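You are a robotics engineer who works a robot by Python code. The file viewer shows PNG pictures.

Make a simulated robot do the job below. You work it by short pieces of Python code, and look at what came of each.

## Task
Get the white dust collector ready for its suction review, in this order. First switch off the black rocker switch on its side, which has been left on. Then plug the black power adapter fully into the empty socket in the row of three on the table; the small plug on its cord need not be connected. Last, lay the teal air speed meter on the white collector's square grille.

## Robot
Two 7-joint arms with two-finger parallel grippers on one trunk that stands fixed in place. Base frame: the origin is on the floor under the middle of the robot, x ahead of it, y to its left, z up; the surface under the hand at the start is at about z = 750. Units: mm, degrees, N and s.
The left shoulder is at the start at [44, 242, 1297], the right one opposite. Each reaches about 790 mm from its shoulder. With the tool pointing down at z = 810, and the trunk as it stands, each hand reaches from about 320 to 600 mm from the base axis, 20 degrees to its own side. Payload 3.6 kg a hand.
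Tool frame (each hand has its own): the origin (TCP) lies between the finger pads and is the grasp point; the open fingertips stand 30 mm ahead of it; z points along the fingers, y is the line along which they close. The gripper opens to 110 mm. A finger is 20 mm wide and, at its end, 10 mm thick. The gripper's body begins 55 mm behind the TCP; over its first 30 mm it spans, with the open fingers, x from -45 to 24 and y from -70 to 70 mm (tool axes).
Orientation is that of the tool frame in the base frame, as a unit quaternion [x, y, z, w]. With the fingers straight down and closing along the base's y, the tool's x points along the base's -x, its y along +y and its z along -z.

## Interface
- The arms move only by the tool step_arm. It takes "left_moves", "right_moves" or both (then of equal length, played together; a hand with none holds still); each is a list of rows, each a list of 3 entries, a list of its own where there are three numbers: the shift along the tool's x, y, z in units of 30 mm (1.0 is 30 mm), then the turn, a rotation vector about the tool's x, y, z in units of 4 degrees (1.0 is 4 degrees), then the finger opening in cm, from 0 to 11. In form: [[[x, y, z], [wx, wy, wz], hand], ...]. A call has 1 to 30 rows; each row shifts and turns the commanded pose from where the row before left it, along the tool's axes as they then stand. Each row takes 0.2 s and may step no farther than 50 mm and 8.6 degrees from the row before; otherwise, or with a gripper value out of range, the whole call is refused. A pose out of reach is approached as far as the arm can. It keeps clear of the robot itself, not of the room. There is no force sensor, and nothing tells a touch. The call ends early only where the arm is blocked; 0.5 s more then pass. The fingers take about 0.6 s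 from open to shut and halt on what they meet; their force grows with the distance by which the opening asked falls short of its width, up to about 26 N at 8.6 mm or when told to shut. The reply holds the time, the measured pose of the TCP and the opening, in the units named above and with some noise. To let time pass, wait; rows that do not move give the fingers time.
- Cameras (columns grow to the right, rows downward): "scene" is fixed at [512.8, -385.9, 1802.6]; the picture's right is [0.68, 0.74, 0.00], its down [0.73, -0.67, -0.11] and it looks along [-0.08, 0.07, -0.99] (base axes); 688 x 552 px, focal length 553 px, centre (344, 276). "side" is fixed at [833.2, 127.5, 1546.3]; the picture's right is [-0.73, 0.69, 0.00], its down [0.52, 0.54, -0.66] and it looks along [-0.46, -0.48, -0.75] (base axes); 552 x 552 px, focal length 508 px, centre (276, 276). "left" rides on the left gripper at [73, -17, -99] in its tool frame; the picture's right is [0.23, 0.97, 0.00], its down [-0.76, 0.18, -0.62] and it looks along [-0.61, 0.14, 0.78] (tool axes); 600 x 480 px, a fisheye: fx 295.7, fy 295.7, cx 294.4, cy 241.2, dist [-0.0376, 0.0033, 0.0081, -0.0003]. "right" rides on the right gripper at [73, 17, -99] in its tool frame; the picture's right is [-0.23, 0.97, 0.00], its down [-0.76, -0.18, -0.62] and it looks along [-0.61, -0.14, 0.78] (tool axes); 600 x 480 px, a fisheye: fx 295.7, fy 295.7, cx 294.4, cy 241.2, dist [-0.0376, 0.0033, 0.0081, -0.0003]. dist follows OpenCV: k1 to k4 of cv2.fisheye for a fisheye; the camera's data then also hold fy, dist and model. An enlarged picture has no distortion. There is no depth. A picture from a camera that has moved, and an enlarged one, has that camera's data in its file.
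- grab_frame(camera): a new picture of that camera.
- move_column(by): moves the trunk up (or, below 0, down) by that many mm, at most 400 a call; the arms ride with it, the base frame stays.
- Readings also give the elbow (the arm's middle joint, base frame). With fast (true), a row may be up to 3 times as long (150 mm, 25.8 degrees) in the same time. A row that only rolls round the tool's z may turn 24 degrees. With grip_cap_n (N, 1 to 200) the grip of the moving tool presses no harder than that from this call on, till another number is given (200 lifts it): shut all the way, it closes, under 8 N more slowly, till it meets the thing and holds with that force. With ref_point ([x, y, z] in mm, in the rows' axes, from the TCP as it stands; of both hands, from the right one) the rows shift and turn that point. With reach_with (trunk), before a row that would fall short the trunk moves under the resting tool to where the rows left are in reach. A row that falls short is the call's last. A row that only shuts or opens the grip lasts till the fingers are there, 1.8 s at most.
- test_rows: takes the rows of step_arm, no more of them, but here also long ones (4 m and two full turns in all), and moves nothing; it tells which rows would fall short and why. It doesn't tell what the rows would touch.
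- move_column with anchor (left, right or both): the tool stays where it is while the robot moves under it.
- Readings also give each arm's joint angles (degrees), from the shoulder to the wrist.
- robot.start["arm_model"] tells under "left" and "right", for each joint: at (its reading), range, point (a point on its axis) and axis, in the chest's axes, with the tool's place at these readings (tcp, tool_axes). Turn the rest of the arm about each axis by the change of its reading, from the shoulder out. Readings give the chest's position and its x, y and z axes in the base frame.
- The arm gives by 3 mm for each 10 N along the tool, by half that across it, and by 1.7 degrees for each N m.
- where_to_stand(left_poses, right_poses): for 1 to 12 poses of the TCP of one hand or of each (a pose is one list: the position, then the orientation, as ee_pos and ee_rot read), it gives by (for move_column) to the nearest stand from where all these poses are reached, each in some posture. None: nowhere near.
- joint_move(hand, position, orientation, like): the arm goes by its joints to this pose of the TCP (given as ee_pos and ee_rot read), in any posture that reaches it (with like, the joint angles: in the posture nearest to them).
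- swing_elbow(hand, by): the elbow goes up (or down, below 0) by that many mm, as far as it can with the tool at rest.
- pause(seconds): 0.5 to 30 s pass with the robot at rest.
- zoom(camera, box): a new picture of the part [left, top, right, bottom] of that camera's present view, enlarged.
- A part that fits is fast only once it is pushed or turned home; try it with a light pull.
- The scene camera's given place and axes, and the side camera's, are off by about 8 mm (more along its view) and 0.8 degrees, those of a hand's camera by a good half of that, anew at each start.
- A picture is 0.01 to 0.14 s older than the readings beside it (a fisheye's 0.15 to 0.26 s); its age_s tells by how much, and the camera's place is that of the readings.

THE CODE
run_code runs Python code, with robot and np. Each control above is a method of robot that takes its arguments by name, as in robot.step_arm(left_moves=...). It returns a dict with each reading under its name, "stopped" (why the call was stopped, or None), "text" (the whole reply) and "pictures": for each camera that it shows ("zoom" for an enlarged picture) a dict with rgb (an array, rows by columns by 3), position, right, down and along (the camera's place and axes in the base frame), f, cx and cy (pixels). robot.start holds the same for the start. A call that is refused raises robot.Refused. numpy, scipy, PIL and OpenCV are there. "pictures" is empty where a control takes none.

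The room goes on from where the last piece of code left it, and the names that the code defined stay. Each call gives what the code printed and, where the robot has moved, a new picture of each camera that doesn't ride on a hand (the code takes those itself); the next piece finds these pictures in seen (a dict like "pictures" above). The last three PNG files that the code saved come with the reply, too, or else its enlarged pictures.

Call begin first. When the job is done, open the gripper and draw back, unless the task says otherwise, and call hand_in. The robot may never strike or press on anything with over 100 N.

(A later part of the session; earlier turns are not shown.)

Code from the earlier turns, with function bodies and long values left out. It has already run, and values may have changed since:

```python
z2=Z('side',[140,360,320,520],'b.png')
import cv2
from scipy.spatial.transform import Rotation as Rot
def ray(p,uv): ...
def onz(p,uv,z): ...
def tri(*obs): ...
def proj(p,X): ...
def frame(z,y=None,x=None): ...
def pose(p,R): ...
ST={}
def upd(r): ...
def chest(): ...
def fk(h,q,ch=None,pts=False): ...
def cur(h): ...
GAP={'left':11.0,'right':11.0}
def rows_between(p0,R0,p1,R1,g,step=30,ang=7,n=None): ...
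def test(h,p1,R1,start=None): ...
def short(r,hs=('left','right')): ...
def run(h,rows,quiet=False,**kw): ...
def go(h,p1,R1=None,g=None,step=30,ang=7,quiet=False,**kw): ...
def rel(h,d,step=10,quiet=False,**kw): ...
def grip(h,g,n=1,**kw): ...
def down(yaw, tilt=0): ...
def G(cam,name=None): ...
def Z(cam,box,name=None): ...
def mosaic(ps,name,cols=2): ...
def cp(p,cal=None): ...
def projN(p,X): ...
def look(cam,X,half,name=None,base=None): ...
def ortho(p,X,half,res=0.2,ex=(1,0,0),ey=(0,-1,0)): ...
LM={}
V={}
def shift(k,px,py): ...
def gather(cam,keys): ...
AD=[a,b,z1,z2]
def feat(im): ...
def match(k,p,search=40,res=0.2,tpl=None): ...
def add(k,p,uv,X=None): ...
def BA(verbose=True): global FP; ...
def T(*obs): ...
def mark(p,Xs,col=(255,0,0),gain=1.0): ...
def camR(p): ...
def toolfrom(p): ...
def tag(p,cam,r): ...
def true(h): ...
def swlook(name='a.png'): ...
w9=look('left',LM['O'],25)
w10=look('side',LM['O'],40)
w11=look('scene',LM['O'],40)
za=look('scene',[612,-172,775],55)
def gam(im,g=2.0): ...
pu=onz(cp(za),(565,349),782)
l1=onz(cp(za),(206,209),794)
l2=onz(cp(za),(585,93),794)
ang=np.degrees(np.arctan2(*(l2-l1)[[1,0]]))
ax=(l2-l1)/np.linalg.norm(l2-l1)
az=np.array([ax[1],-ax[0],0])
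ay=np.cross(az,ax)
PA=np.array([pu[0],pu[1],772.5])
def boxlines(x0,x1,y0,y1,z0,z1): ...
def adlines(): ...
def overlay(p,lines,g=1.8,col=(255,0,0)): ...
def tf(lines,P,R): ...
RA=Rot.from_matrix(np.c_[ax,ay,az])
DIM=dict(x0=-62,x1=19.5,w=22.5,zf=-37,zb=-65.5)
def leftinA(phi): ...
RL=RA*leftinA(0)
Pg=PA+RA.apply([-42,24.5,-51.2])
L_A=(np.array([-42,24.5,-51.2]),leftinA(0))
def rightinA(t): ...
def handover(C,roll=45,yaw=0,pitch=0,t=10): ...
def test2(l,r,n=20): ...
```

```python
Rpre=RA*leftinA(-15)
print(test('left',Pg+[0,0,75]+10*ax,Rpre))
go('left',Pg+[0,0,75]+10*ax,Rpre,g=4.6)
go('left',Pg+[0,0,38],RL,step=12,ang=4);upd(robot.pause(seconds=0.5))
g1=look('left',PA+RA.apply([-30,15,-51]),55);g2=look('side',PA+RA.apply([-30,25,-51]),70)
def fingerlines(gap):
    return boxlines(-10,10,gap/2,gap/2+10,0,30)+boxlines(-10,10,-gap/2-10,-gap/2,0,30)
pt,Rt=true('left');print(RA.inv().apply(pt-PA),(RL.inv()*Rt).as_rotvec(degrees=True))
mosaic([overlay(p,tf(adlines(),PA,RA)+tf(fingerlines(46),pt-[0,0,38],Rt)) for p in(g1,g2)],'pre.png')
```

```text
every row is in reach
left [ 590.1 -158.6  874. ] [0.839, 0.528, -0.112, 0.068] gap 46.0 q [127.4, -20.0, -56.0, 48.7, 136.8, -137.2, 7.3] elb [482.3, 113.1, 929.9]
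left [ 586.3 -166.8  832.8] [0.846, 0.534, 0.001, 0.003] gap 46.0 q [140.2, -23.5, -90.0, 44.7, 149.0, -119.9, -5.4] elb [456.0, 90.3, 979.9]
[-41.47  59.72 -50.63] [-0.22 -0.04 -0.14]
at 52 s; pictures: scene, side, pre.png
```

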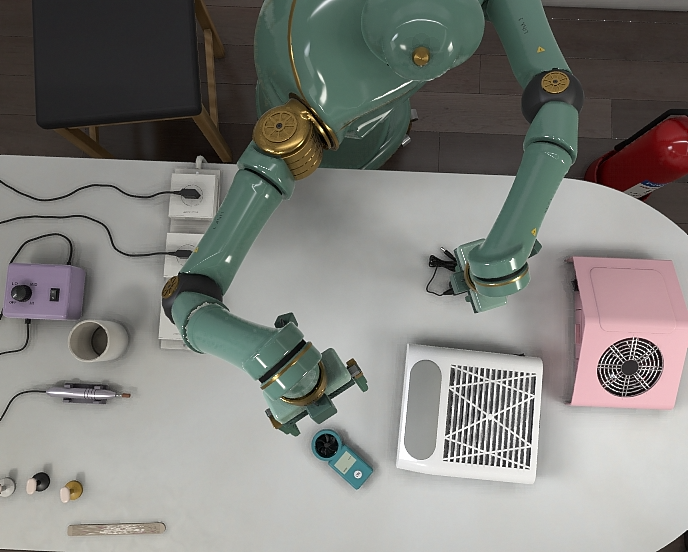

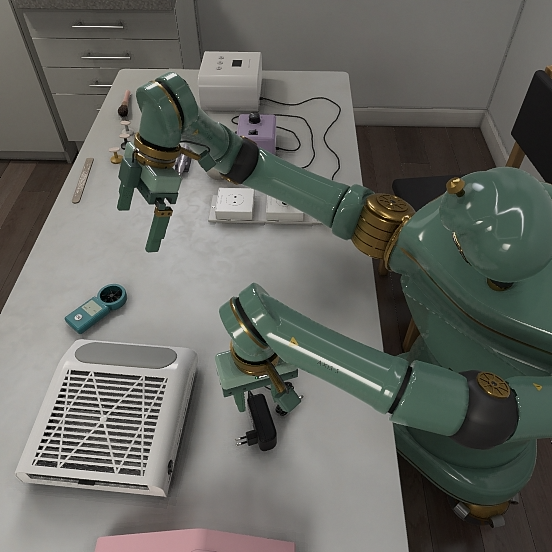

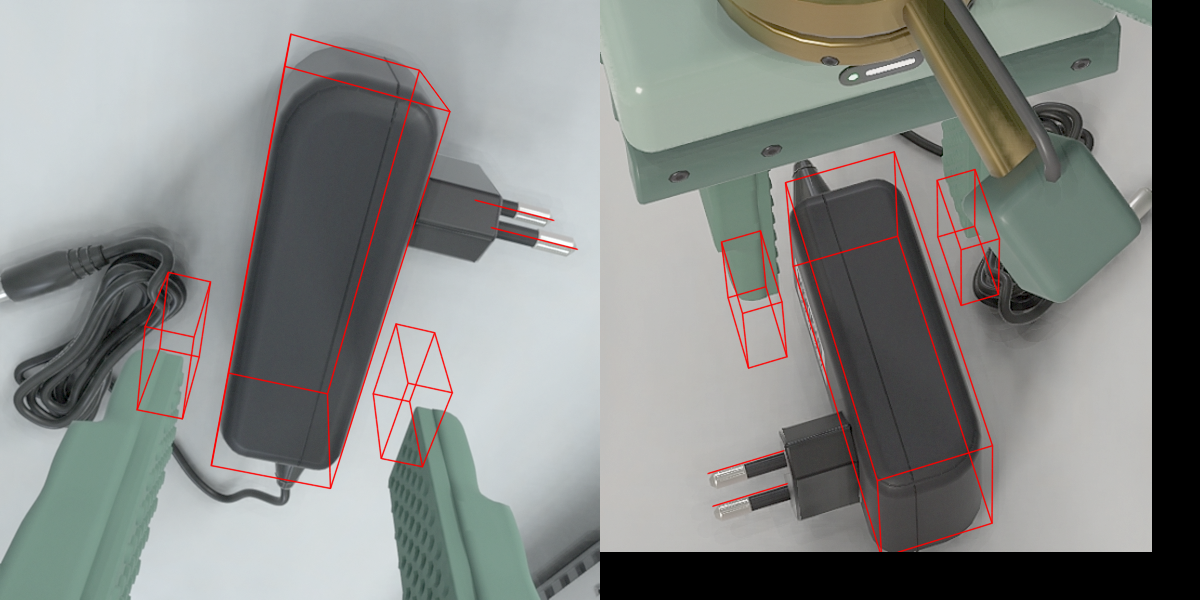

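```python
grip('left',4.0)
rel('left',np.array([0,0,-35])-0.5*az,step=7);upd(robot.pause(seconds=0.5))
g0=look('left',PA+RA.apply([-30,15,-51]),55)
grip('left',3.2);grip('left',0,n=3)
g1=look('left',PA+RA.apply([-30,15,-51]),55);g2=look('side',PA+RA.apply([-30,25,-51]),70)
pt,Rt=true('left');print(RA.inv().apply(pt-PA),(RL.inv()*Rt).as_rotvec(degrees=True))
mosaic([overlay(p,tf(adlines(),PA,RA)) for p in(g0,g1,g2)],'grasp.png',3)
```

```text
left [ 584.6 -166.1  833.6] [0.846, 0.533, 0.0, 0.003] gap 39.8 q [140.1, -23.3, -89.9, 44.8, 149.0, -119.8, -5.4] elb [457.7, 92.4, 979.7]
left [ 583.8 -167.   798.5] [0.846, 0.533, 0.0, 0.003] gap 39.8 q [134.4, -22.2, -88.4, 49.1, 141.7, -117.3, -4.1] elb [467.3, 94.8, 953.8]
left [ 584.1 -165.9  799.7] [0.846, 0.533, 0.0, 0.002] gap 31.9 q [134.4, -22.0, -88.4, 49.5, 141.7, -117.3, -4.0] elb [467.2, 97.9, 954.0]
left [ 584.5 -168.2  798.9] [0.846, 0.533, 0.0, 0.002] gap 29.4 q [134.4, -22.3, -88.4, 48.9, 141.8, -117.5, -4.1] elb [468.6, 96.0, 951.1]
[-41.58  25.6  -50.74] [-0.11 -0.13 -0.13]
at 56 s; pictures: scene, side, grasp.png
```

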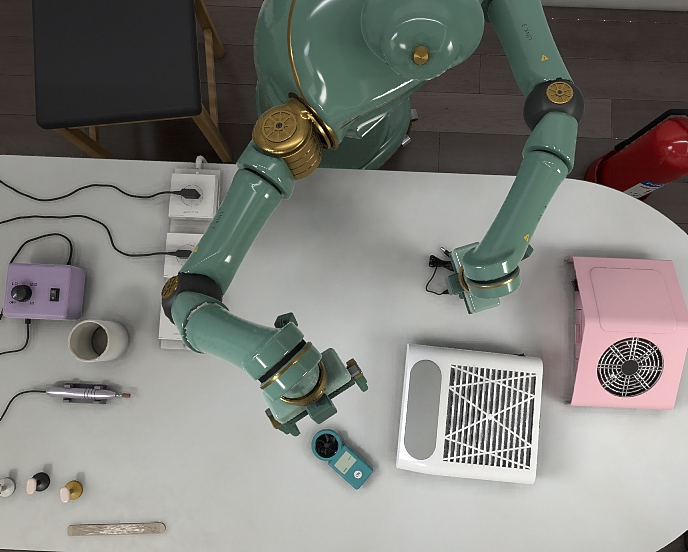

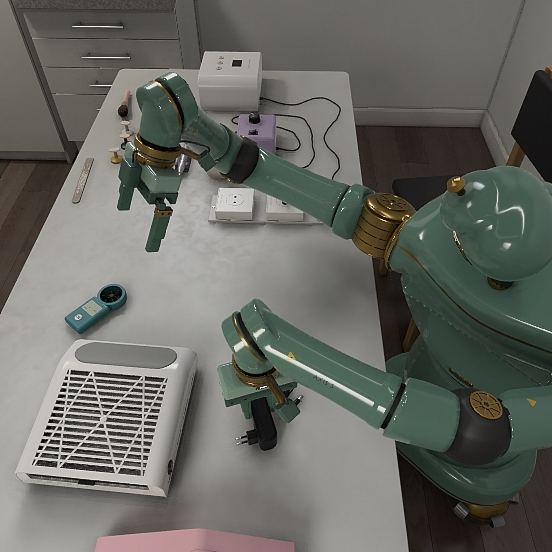

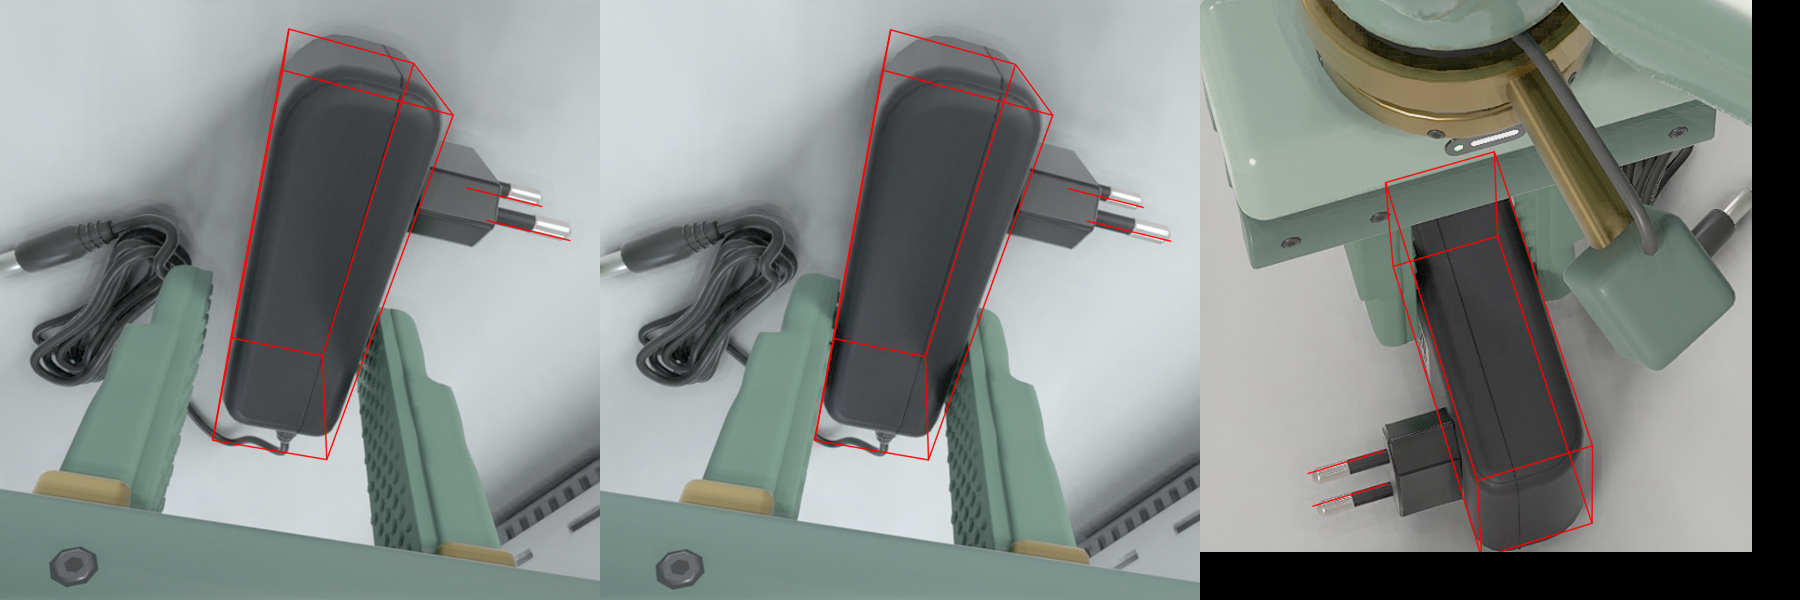

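```python
AinL=(Rt.inv().apply(PA-pt),Rt.inv()*RA)
rel('left',[0,0,30],step=8)
go('left',Pg+[-10,30,110],RA*leftinA(-20),step=15,ang=4);upd(robot.pause(seconds=1))
def apose(h,AinH,p=None):
    pt,Rt=p['tool'] if p else true(h);return pt+Rt.apply(AinH[0]),Rt*AinH[1]
Pa,Ra=apose('left',AinL)
g1=look('left',Pa+Ra.apply([-30,15,-51]),60);g2=look('side',Pa+Ra.apply([-50,-30,-51]),130)
mosaic([overlay(p,tf(adlines(),Pa,Ra)) for p in(g1,g2)],'lift.png',2)
```

```text
left [ 585.2 -167.1  828.5] [0.846, 0.533, -0.001, 0.003] gap 29.4 q [137.7, -23.4, -86.6, 45.1, 145.8, -121.8, -3.5] elb [459.9, 90.7, 970.8]
left [ 575.  -139.5  908.2] [0.834, 0.525, -0.145, 0.089] gap 29.4 q [138.4, -9.1, -75.1, 57.3, 152.6, -117.0, -3.0] elb [483.8, 162.4, 988.3]
at 60 s; pictures: scene, side, lift.png
```

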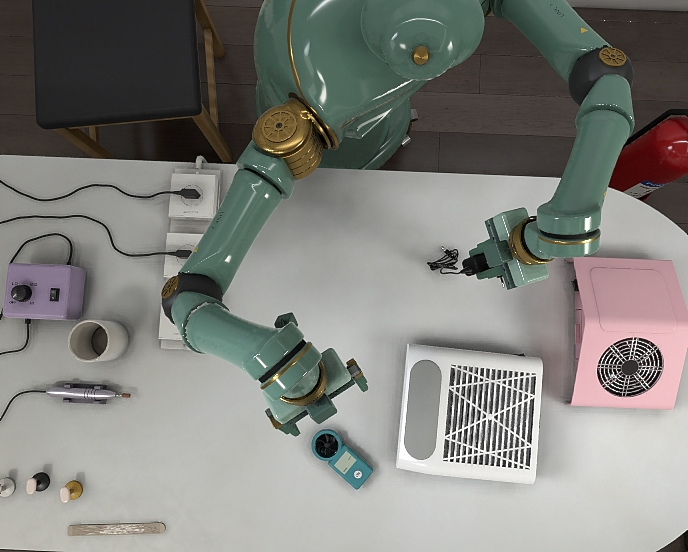

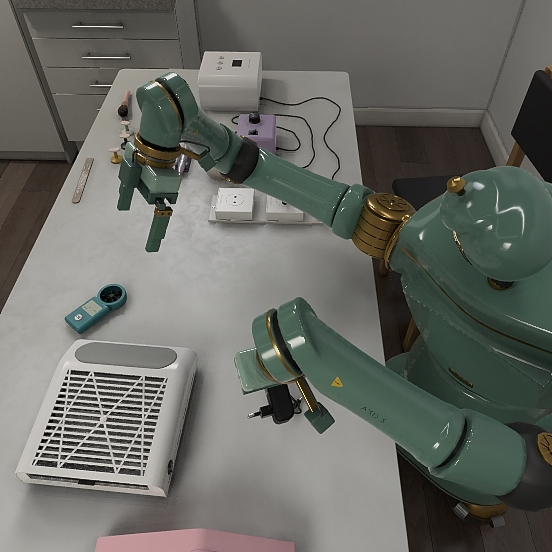

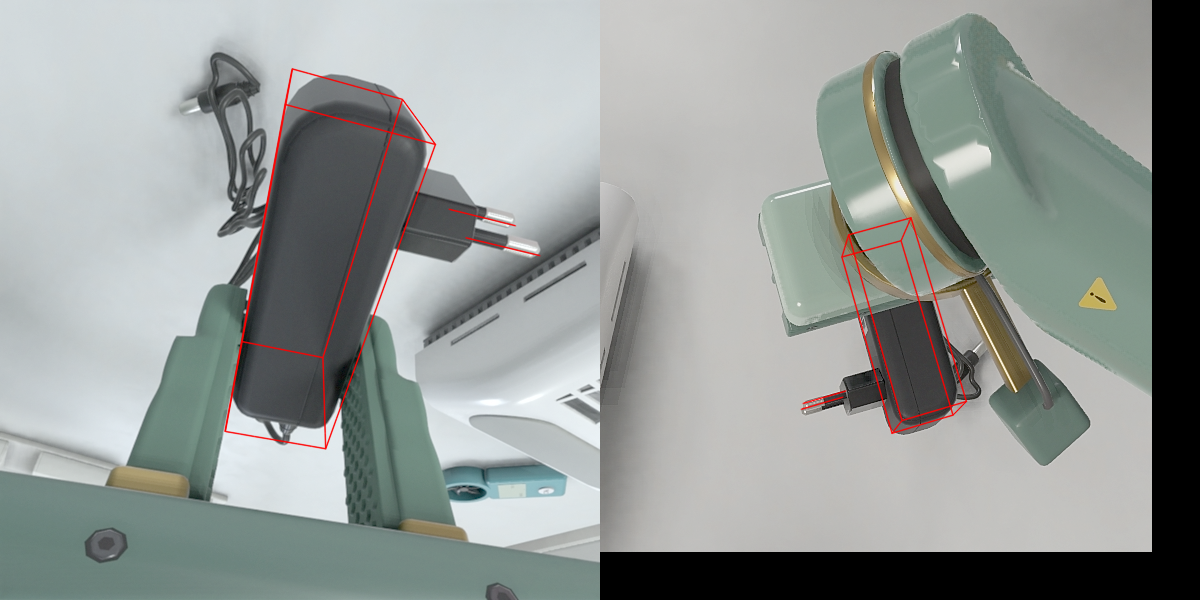

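```python
L_A=(AinL[1].inv().apply(-AinL[0]),AinL[1].inv())
l,r,(Ph,Rh)=handover([510,-110,960],45,-15,10)
print(l[0],test('left',*l))
go('left',*l,step=15,ang=5)
rr=upd(robot.move_column(by=200,anchor='both'));short(rr);print(ST['chest position'])
```

```text
[532.26 -97.03 981.39] every row is in reach
left [532.9 -95.3 981.3] [0.151, 0.908, -0.39, 0.029] gap 29.4 q [144.9, 17.0, -77.9, 91.8, 146.9, -73.6, 81.8] elb [474.0, 305.7, 1013.3]
left [532.2 -94.4 980.5] [0.152, 0.908, -0.39, 0.03] gap 29.4 q [106.7, 16.0, -89.1, 85.2, 132.1, -60.0, 58.3] elb [416.2, 300.3, 1104.9]
right [ 559.2 -479.9  979.2] [0.084, 0.973, -0.021, 0.213] gap 109.7 q [73.3, 71.7, -39.6, 97.3, 106.0, -109.5, 62.8] elb [219.0, -530.0, 1048.1]
[88.8, -1.6, 1093.6]
at 68 s; pictures: scene, side
```

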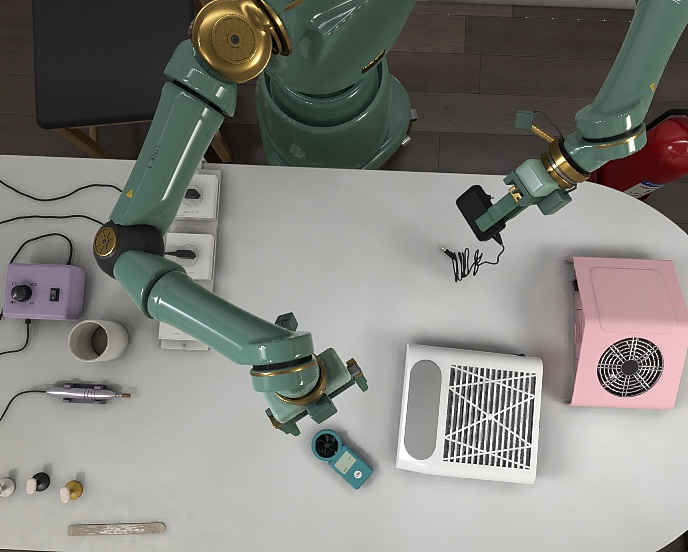

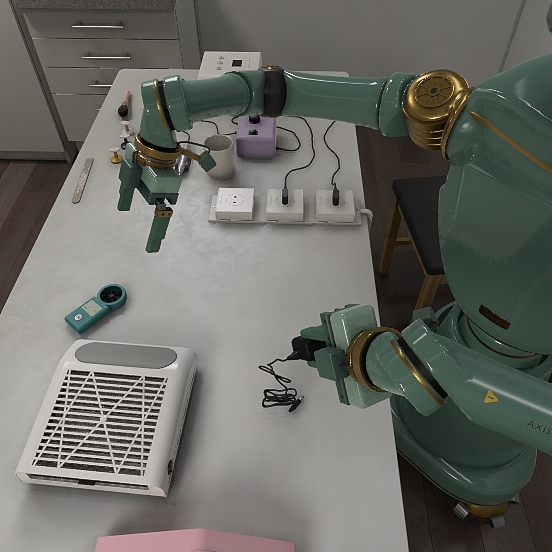

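```python
Pa,Ra=apose('left',AinL)
pr,Rr=rightinA(10);Pr=Pa+Ra.apply(pr);RR=Ra*Rr
pre=Pr-RR.apply([0,0,75])
print(pre,test('right',pre,RR))
go('right',pre,RR,g=7.0,step=25,ang=5);upd(robot.pause(seconds=0.5))
g1=look('right',Pa+Ra.apply([-20,0,-51]),75);g2=look('scene',Pa+Ra.apply([-20,0,-70]),110);g3=look('left',Pa+Ra.apply([-20,0,-51]),70)
mosaic([overlay(p,tf(adlines(),Pa,Ra)) for p in(g1,g2,g3)],'ho1.png',2)
```

```text
[ 450.01 -158.39 1014.58] every row is in reach
right [ 449.1 -160.6 1014. ] [0.116, 0.901, 0.362, 0.208] gap 70.1 q [69.5, 63.8, -38.5, 140.1, 103.2, -78.8, 107.8] elb [246.5, -514.9, 1018.6]
at 72 s; pictures: scene, side, ho1.png
```

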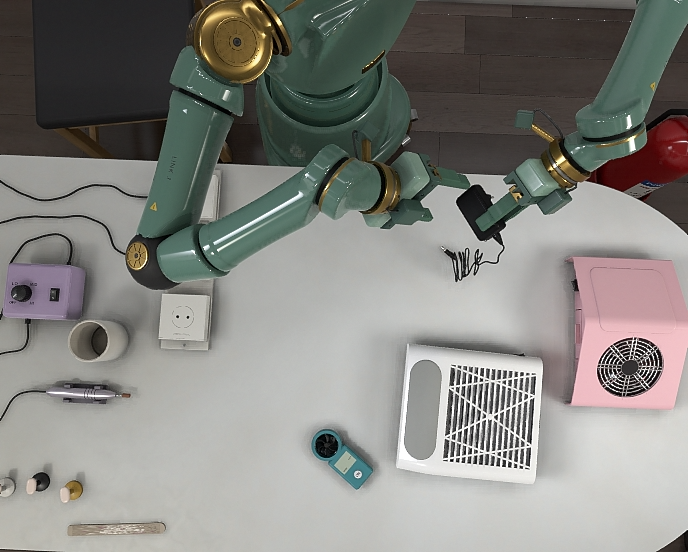

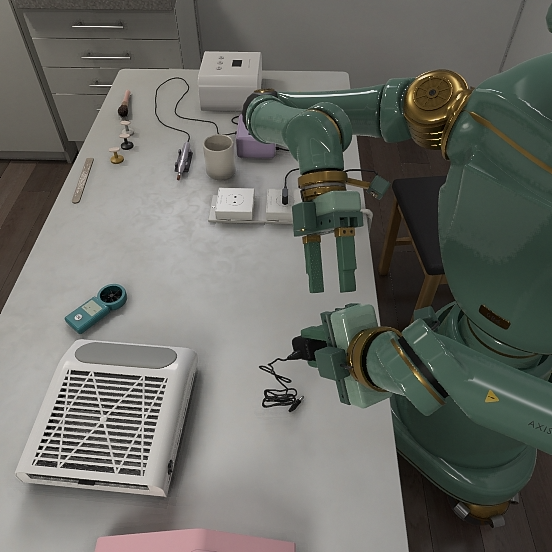

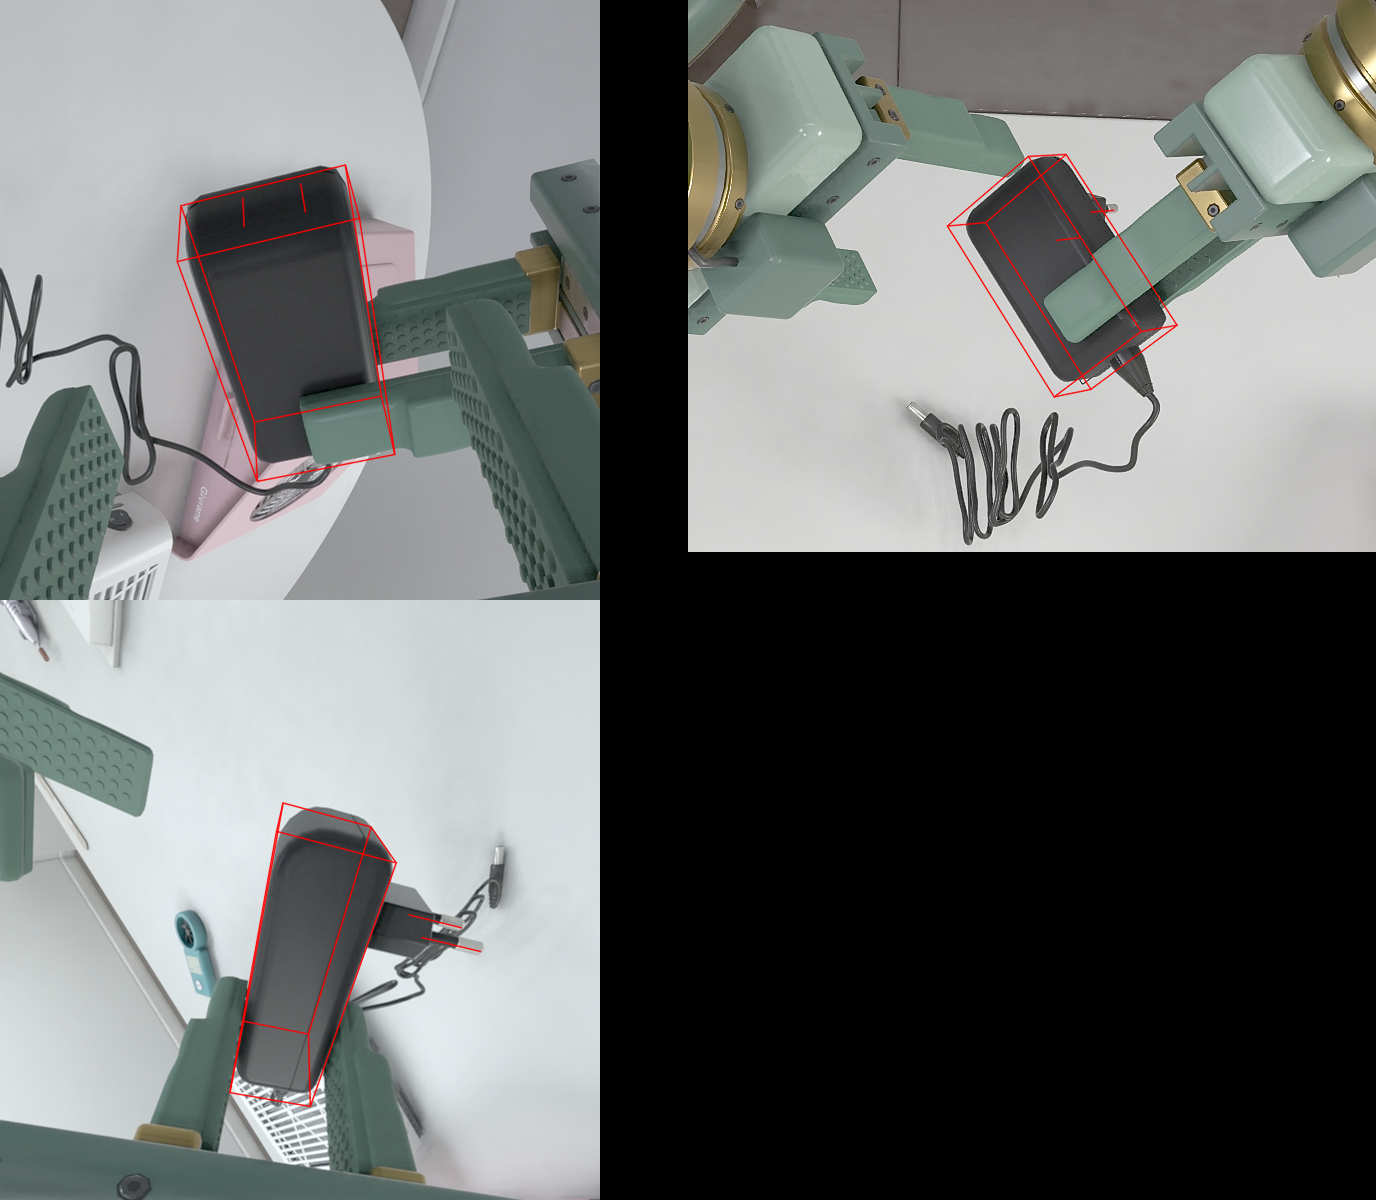

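```python
def corr(h,P,R,**kw):
    p0,R0=true(h)
    return run(h,rows_between(p0,R0,np.array(P,float),R,GAP[h],kw.pop('step',8),kw.pop('ang',3)),**kw)
GAP['right']=6.4
P1=Pr-RR.apply([0,0,30])
print(test('right',Pr,RR))
corr('right',P1,RR);upd(robot.pause(seconds=0.5))
Pa,Ra=apose('left',AinL);pt,Rt=true('right');print(Ra.inv().apply(pt-Pa),(Ra.inv()*Rt).as_rotvec(degrees=True))
g1=look('right',Pa+Ra.apply([-10,0,-51]),60);g2=look('scene',Pa+Ra.apply([-20,20,-70]),100);g3=look('left',Pa+Ra.apply([-10,0,-61]),70);g4=look('side',Pa+Ra.apply([-20,30,-70]),100)
mosaic([overlay(p,tf(adlines(),Pa,Ra)) for p in(g1,g2,g3,g4)],'ho2.png',2)
```

```text
every row is in reach
right [ 471.7 -130.   985.8] [0.119, 0.904, 0.354, 0.208] gap 64.1 q [69.0, 55.1, -44.3, 136.6, 94.0, -81.3, 110.7] elb [282.2, -483.7, 994.0]
[  7.23  -1.95 -94.31] [ 0.16 -9.93 -0.1 ]
at 74 s; pictures: scene, side, ho2.png
```

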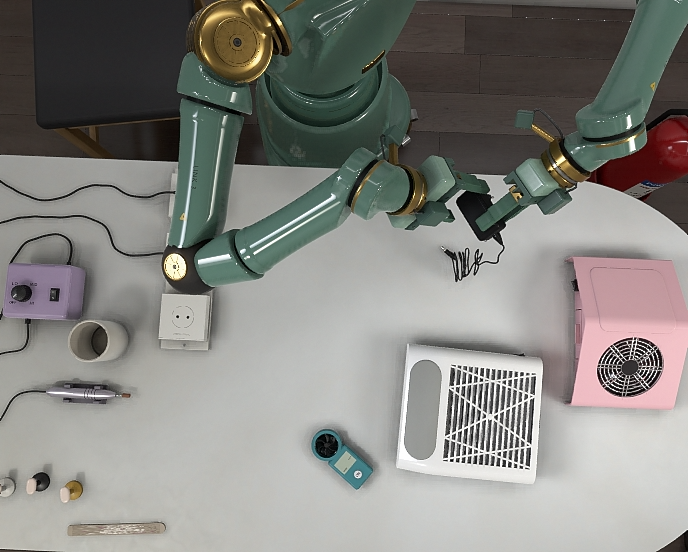

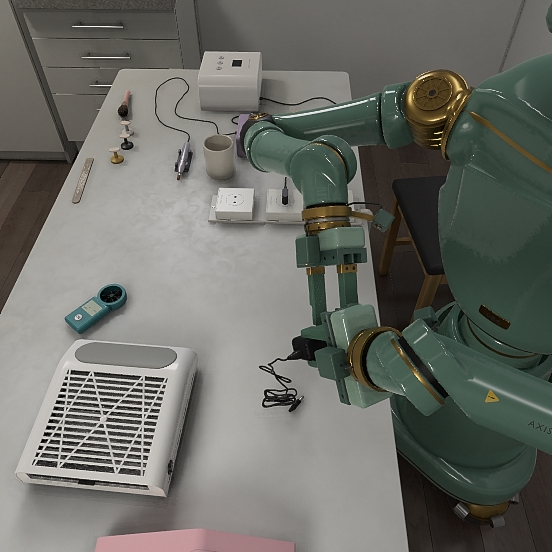

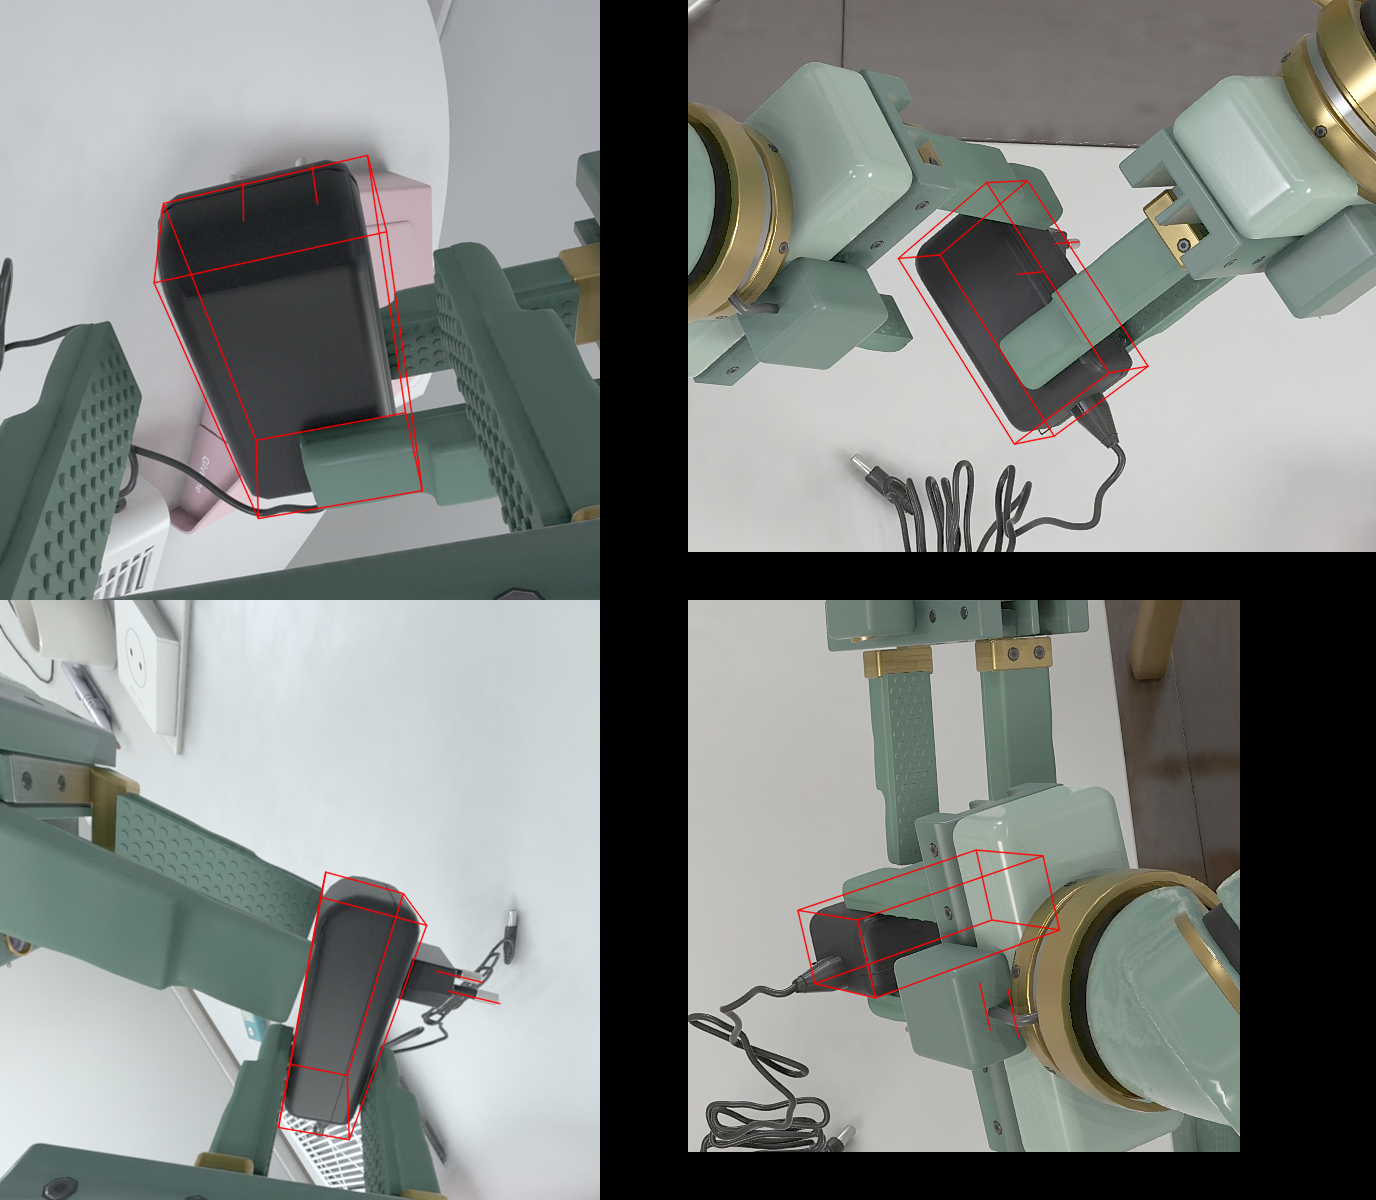

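```python
def trel(h,d,w=(0,0,0),n=None,step=6,**kw):
    d=np.array(d,float);w=np.array(w,float)
    if n is None:n=max(1,int(np.ceil(max(np.linalg.norm(d)/step,np.linalg.norm(w)/3))))
    return run(h,rows_between(np.zeros(3),Rot.identity(),d,Rot.from_rotvec(w,degrees=True),GAP[h],n=n),**kw)
trel('right',[0.5,0,29]);upd(robot.pause(seconds=0.5))
Pa,Ra=apose('left',AinL);pt,Rt=true('right');print(Ra.inv().apply(pt-Pa),(Ra.inv()*Rt).as_rotvec(degrees=True))
g1=look('right',Pa+Ra.apply([-5,0,-51]),50);g2=look('scene',Pa+Ra.apply([-20,30,-70]),100);g3=look('left',Pa+Ra.apply([-10,0,-51]),60)
mosaic([overlay(p,tf(adlines(),Pa,Ra)) for p in(g1,g2,g3)],'ho3.png',2)
```

```text
right [ 483.4 -113.6  967.1] [0.119, 0.904, 0.354, 0.208] gap 64.1 q [66.6, 50.3, -45.5, 133.9, 89.2, -82.3, 110.5] elb [291.5, -469.6, 975.9]
[  1.92  -2.   -68.43] [ 0.2  -9.96 -0.15]
at 76 s; pictures: scene, side, ho3.png
```

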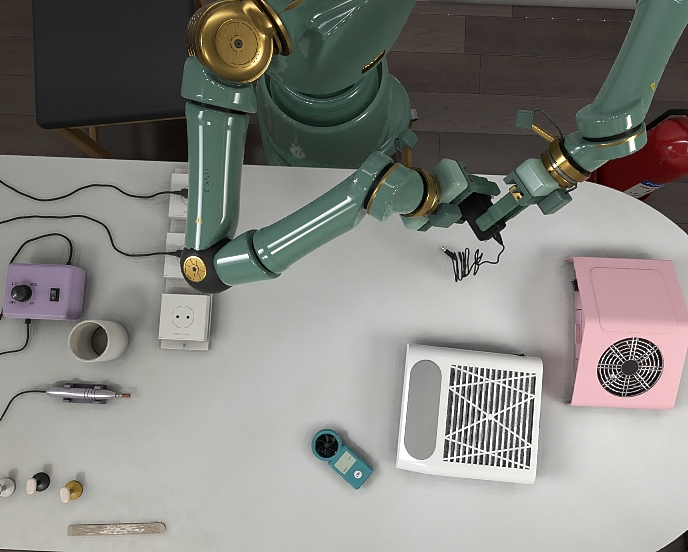

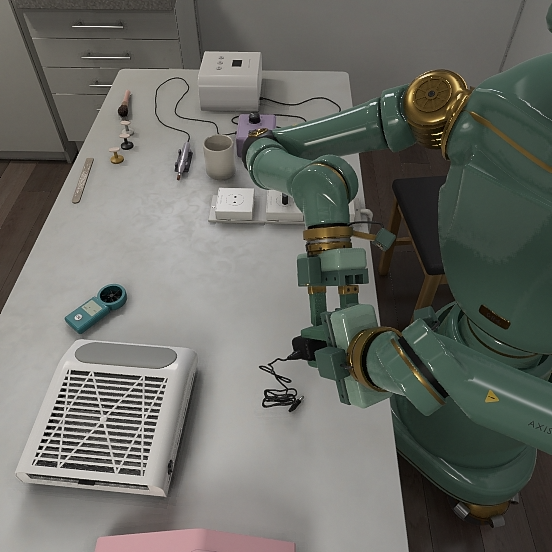

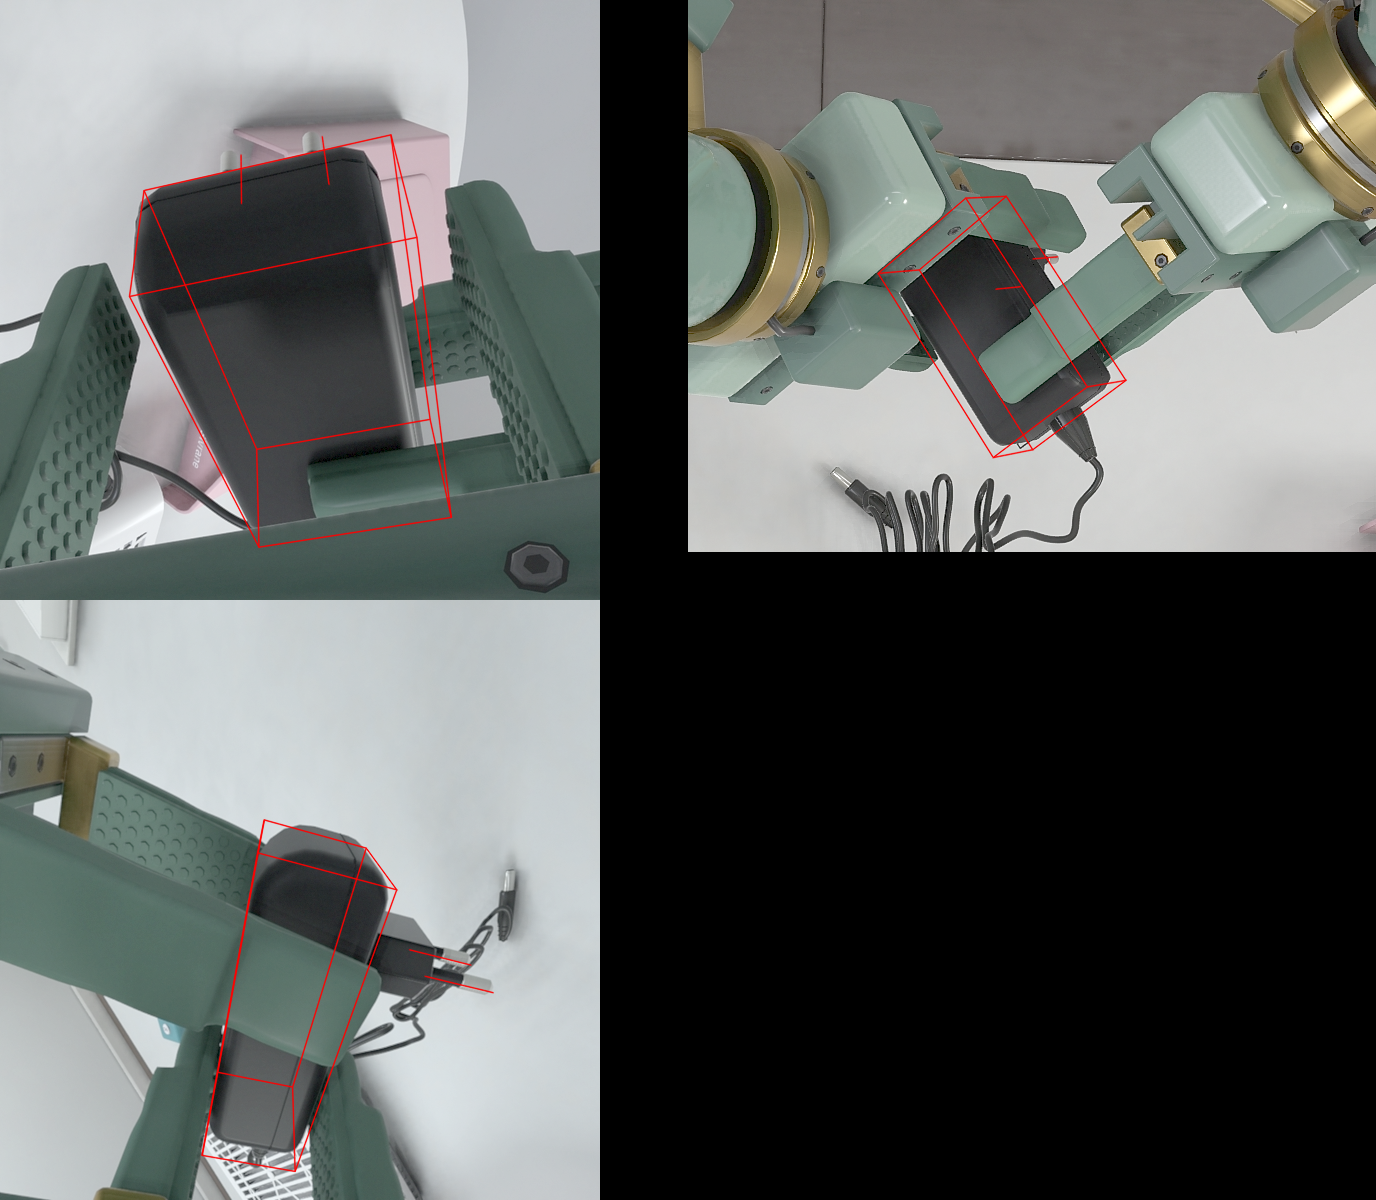

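```python
trel('right',[1.5,-0.5,4])
grip('right',4.8);grip('right',0,n=3);upd(robot.pause(seconds=0.5))
Pa,Ra=apose('left',AinL);pt,Rt=true('right');print(Ra.inv().apply(pt-Pa),(Ra.inv()*Rt).as_rotvec(degrees=True))
g1=look('right',Pa+Ra.apply([-5,0,-51]),50);g3=look('left',Pa+Ra.apply([-10,0,-51]),60)
mosaic([overlay(p,tf(adlines(),Pa,Ra)) for p in(g1,g3)],'ho4.png',2)
```

```text
right [ 485.6 -111.9  964.3] [0.119, 0.904, 0.354, 0.208] gap 64.1 q [66.3, 49.7, -45.9, 133.7, 88.3, -82.3, 110.6] elb [291.3, -464.6, 972.0]
right [ 486.6 -111.7  963.5] [0.119, 0.904, 0.355, 0.208] gap 47.9 q [66.2, 49.7, -45.9, 133.6, 88.2, -82.2, 110.4] elb [289.7, -466.4, 971.9]
right [ 486.7 -111.5  964. ] [0.12, 0.904, 0.355, 0.208] gap 42.7 q [66.4, 49.6, -46.0, 133.5, 88.5, -82.3, 110.5] elb [288.8, -465.3, 972.0]
[  2.53  -1.91 -64.9 ] [ 0.13 -9.91  0.05]
at 78 s; pictures: scene, side, ho4.png
```

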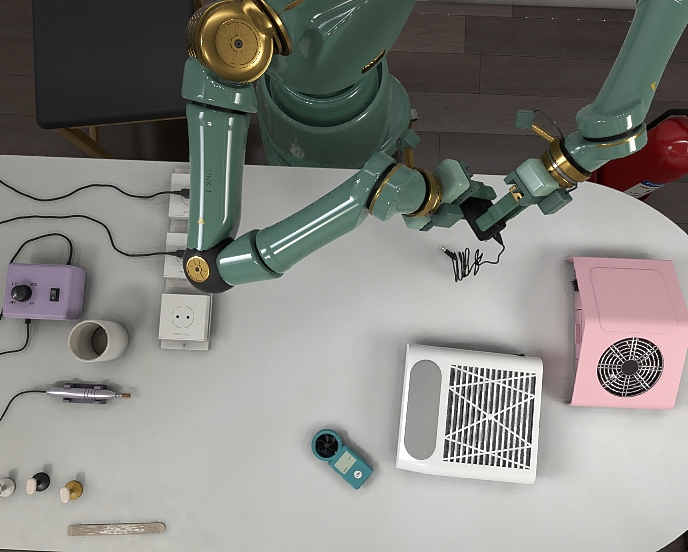

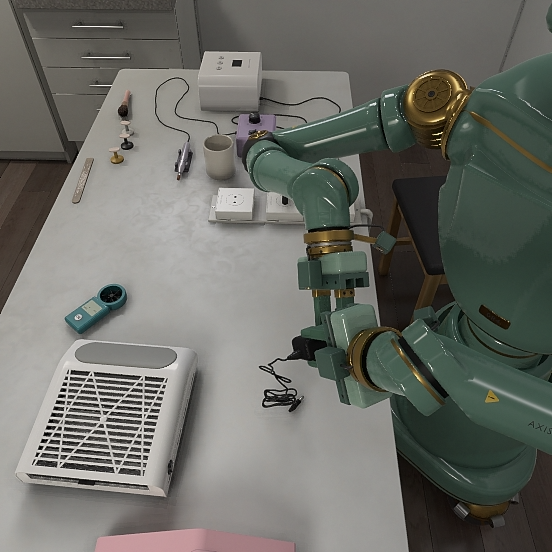

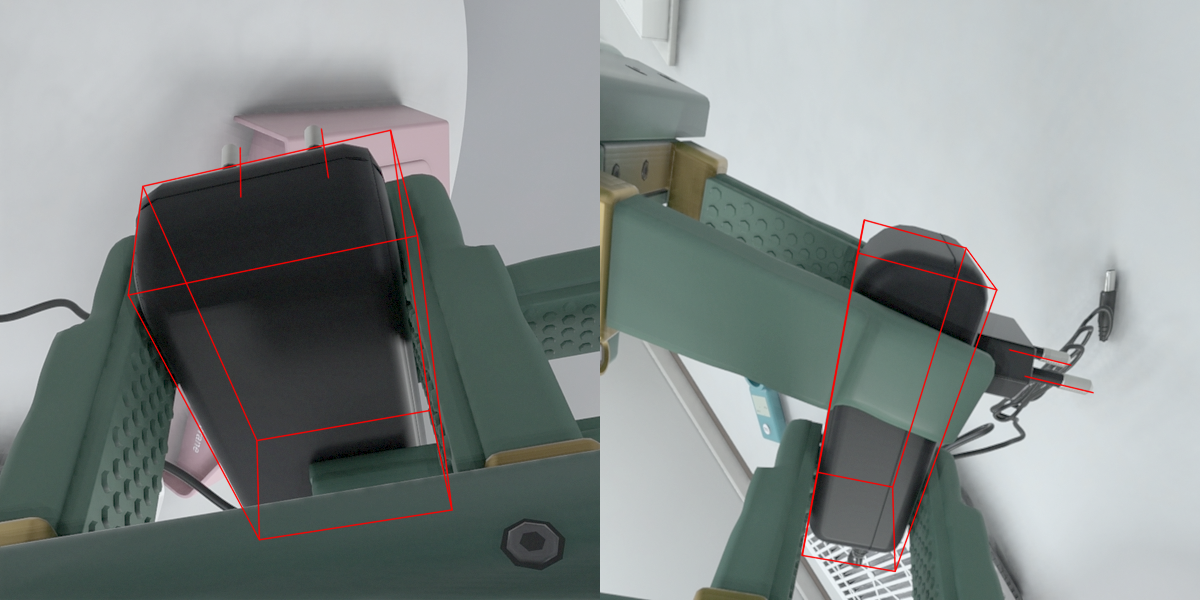

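```python
AinR=(Rt.inv().apply(Pa+Ra.apply([0,-2,0])-pt),Rt.inv()*Ra);DIM['w']=21.3
print(AinR[0])
grip('left',4.6,n=2)
trel('left',[0,0,-70],step=12);upd(robot.pause(seconds=0.5))
Pa,Ra=apose('right',AinR)
g1=look('right',Pa+Ra.apply([-5,0,-31]),50);g3=look('left',Pa+Ra.apply([-10,0,-31]),60)
mosaic([overlay(p,tf(adlines(),Pa,Ra)) for p in(g1,g3)],'ho5.png',2)
```

```text
[ 8.69  0.06 64.36]
left [532.8 -93.3 981.5] [0.151, 0.908, -0.389, 0.028] gap 46.1 q [106.7, 16.0, -89.0, 85.2, 132.3, -60.1, 58.4] elb [416.2, 300.3, 1104.9]
left [ 536.1  -43.5 1030. ] [0.151, 0.908, -0.389, 0.028] gap 46.1 q [110.6, 23.6, -85.7, 88.4, 139.3, -67.7, 59.2] elb [401.1, 338.9, 1123.4]
at 81 s; pictures: scene, side, ho5.png
```

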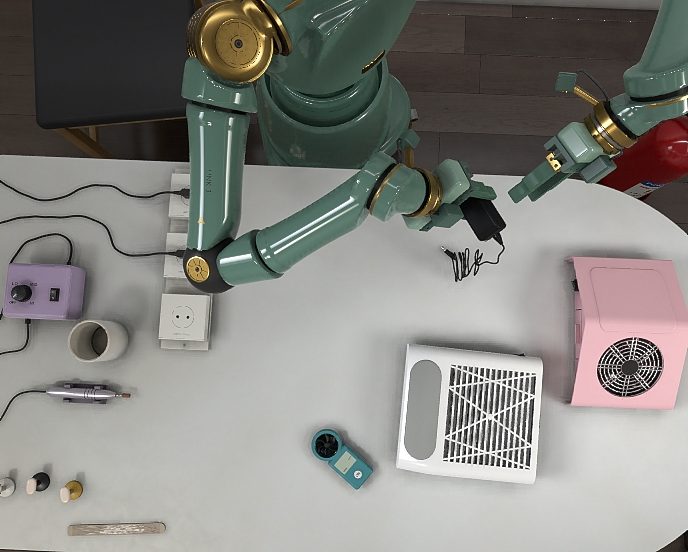

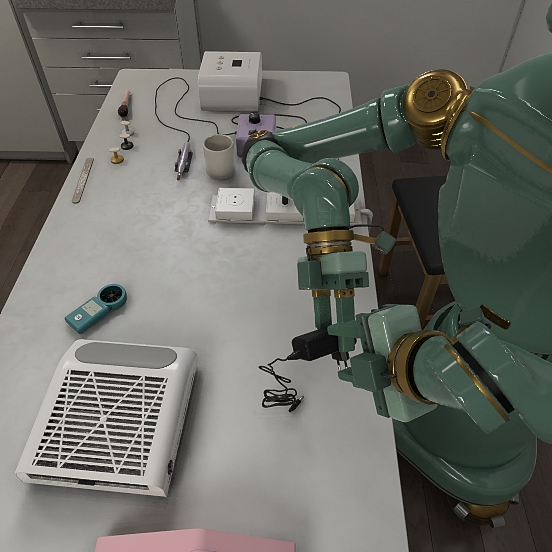

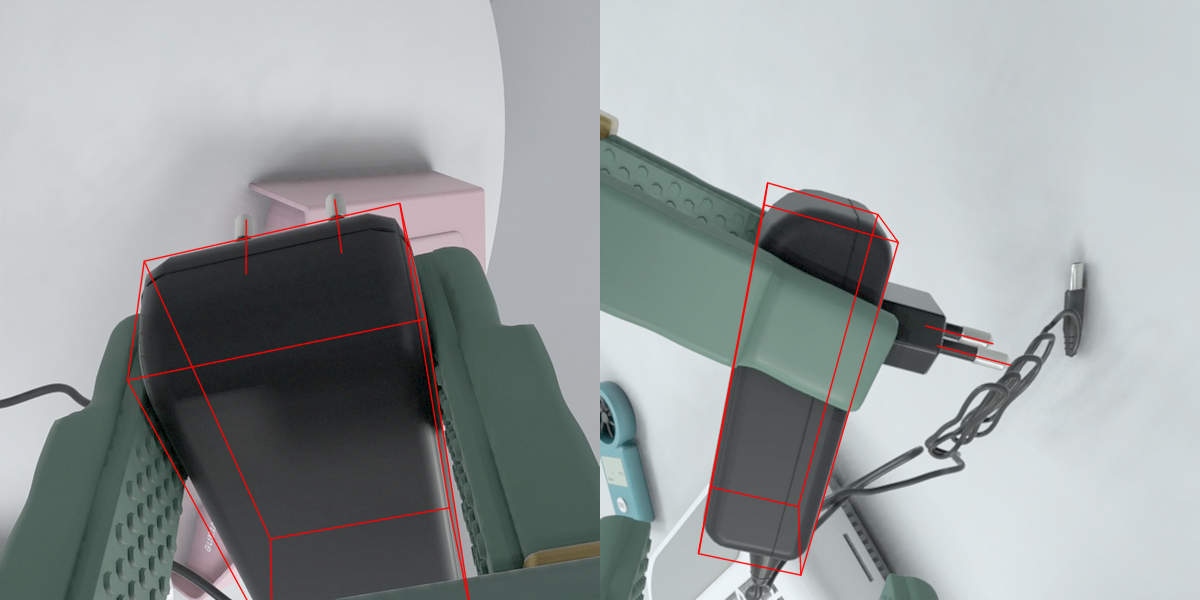

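```python
go('left',[480,60,1020],down(-35,20),g=6)
def holes(p,Xc,res=0.1,half=16,thr=None,show=False):
    im=ortho(p,Xc,half,res);g=cv2.GaussianBlur(cv2.cvtColor(im,cv2.COLOR_RGB2GRAY),(0,0),1.5)
    t=thr or (float(np.median(g))+float(g.min()))/2
    n,lab,st,ce=cv2.connectedComponentsWithStats((g<t).astype(np.uint8));c=(g.shape[0]-1)/2
    out=[(np.array(Xc)+[(ce[i][0]-c)*res,-(ce[i][1]-c)*res,0],2*res*np.sqrt(st[i,4]/np.pi)) for i in range(1,n) if 8<st[i,4]*res*res<45]
    return sorted(out,key=lambda o:o[0][0])
for p in V['sock'][:5]:
    H=holes(p,LM['sock'])
    d=H[1][0]-H[0][0];print(p['cam'],(H[0][0]+H[1][0])/2,'sep',np.linalg.norm(d),'ang',np.degrees(np.arctan2(d[1],d[0])),'dia',H[0][1],H[1][1])
```

```text
left [ 480.4   59.8 1019.4] [0.296, 0.938, -0.053, 0.17] gap 60.4 q [130.7, 31.4, -100.1, 116.7, 120.5, -83.4, 74.6] elb [356.0, 378.6, 1215.6]
scene [ 278.85 -588.93  782.46] sep 19.212745265525445 ang 44.94705220686911 dia 5.482808190261373 5.4816469473826785
side [ 278.57 -589.3   782.46] sep 19.239686000866435 ang 44.93028487078401 dia 5.430306423772638 5.4746743175339425
right [ 278.64 -587.58  782.46] sep 18.985359221413397 ang 44.82503455490354 dia 5.502511824049283 5.518685523751566
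right [ 279.8  -589.09  782.46] sep 19.00225637748363 ang 44.866972505605084 dia 5.365439973241899 5.396201292399421
right [ 278.7  -589.66  782.46] sep 19.209913657873965 ang 45.000752053472226 dia 5.526754624388218 5.540560027972333
at 83 s; pictures: scene, side
```

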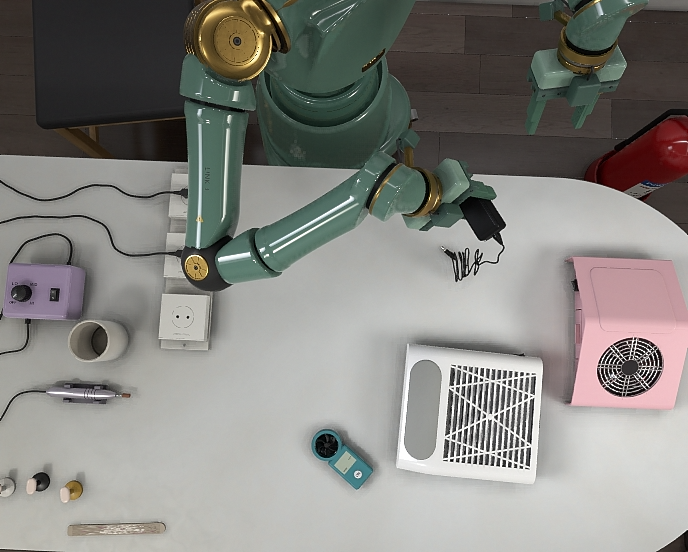

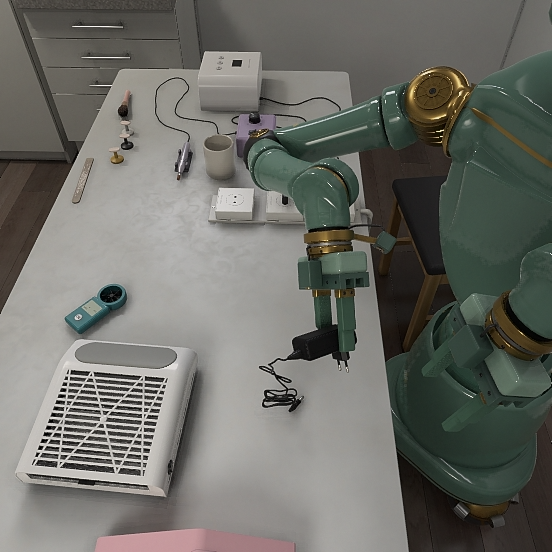

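```python
SOCK=np.array([279.0,-589.0,782.5]);HU=np.array([1,1,0])/np.sqrt(2);HX=np.array([-1,1,0])/np.sqrt(2)
RAs=frame([0,0,-1],y=HU);print(RAs.as_matrix().T)
def toolfor(Pa,Ra,AinH=None):
    AinH=AinH or AinR;Rt=Ra*AinH[1].inv();return np.array(Pa,float)-Rt.apply(AinH[0]),Rt
W=[toolfor(P,RAs) for P in([470,-300,890],[390,-500,850],SOCK+[0,0,30],SOCK-[0,0,22])]
for w in W: print(w[0],test('right',*w)[:300])
go('right',*W[0],step=15,ang=4);upd(robot.pause(seconds=0.5))
```

```text
[[-0.71  0.71  0.  ]
 [ 0.71  0.71  0.  ]
 [ 0.    0.   -1.  ]]
[ 468.28 -298.15  954.9 ] every row is in reach
[ 388.28 -498.15  914.9 ] every row is in reach
[ 277.28 -587.15  877.4 ] every row is in reach
[ 277.28 -587.15  825.4 ] every row is in reach
right [ 467.4 -298.   954.7] [0.383, 0.919, -0.032, 0.081] gap 42.7 q [98.6, 62.2, -72.8, 122.4, 132.3, -131.3, 151.1] elb [276.7, -504.4, 1083.3]
at 87 s; pictures: scene, side
```

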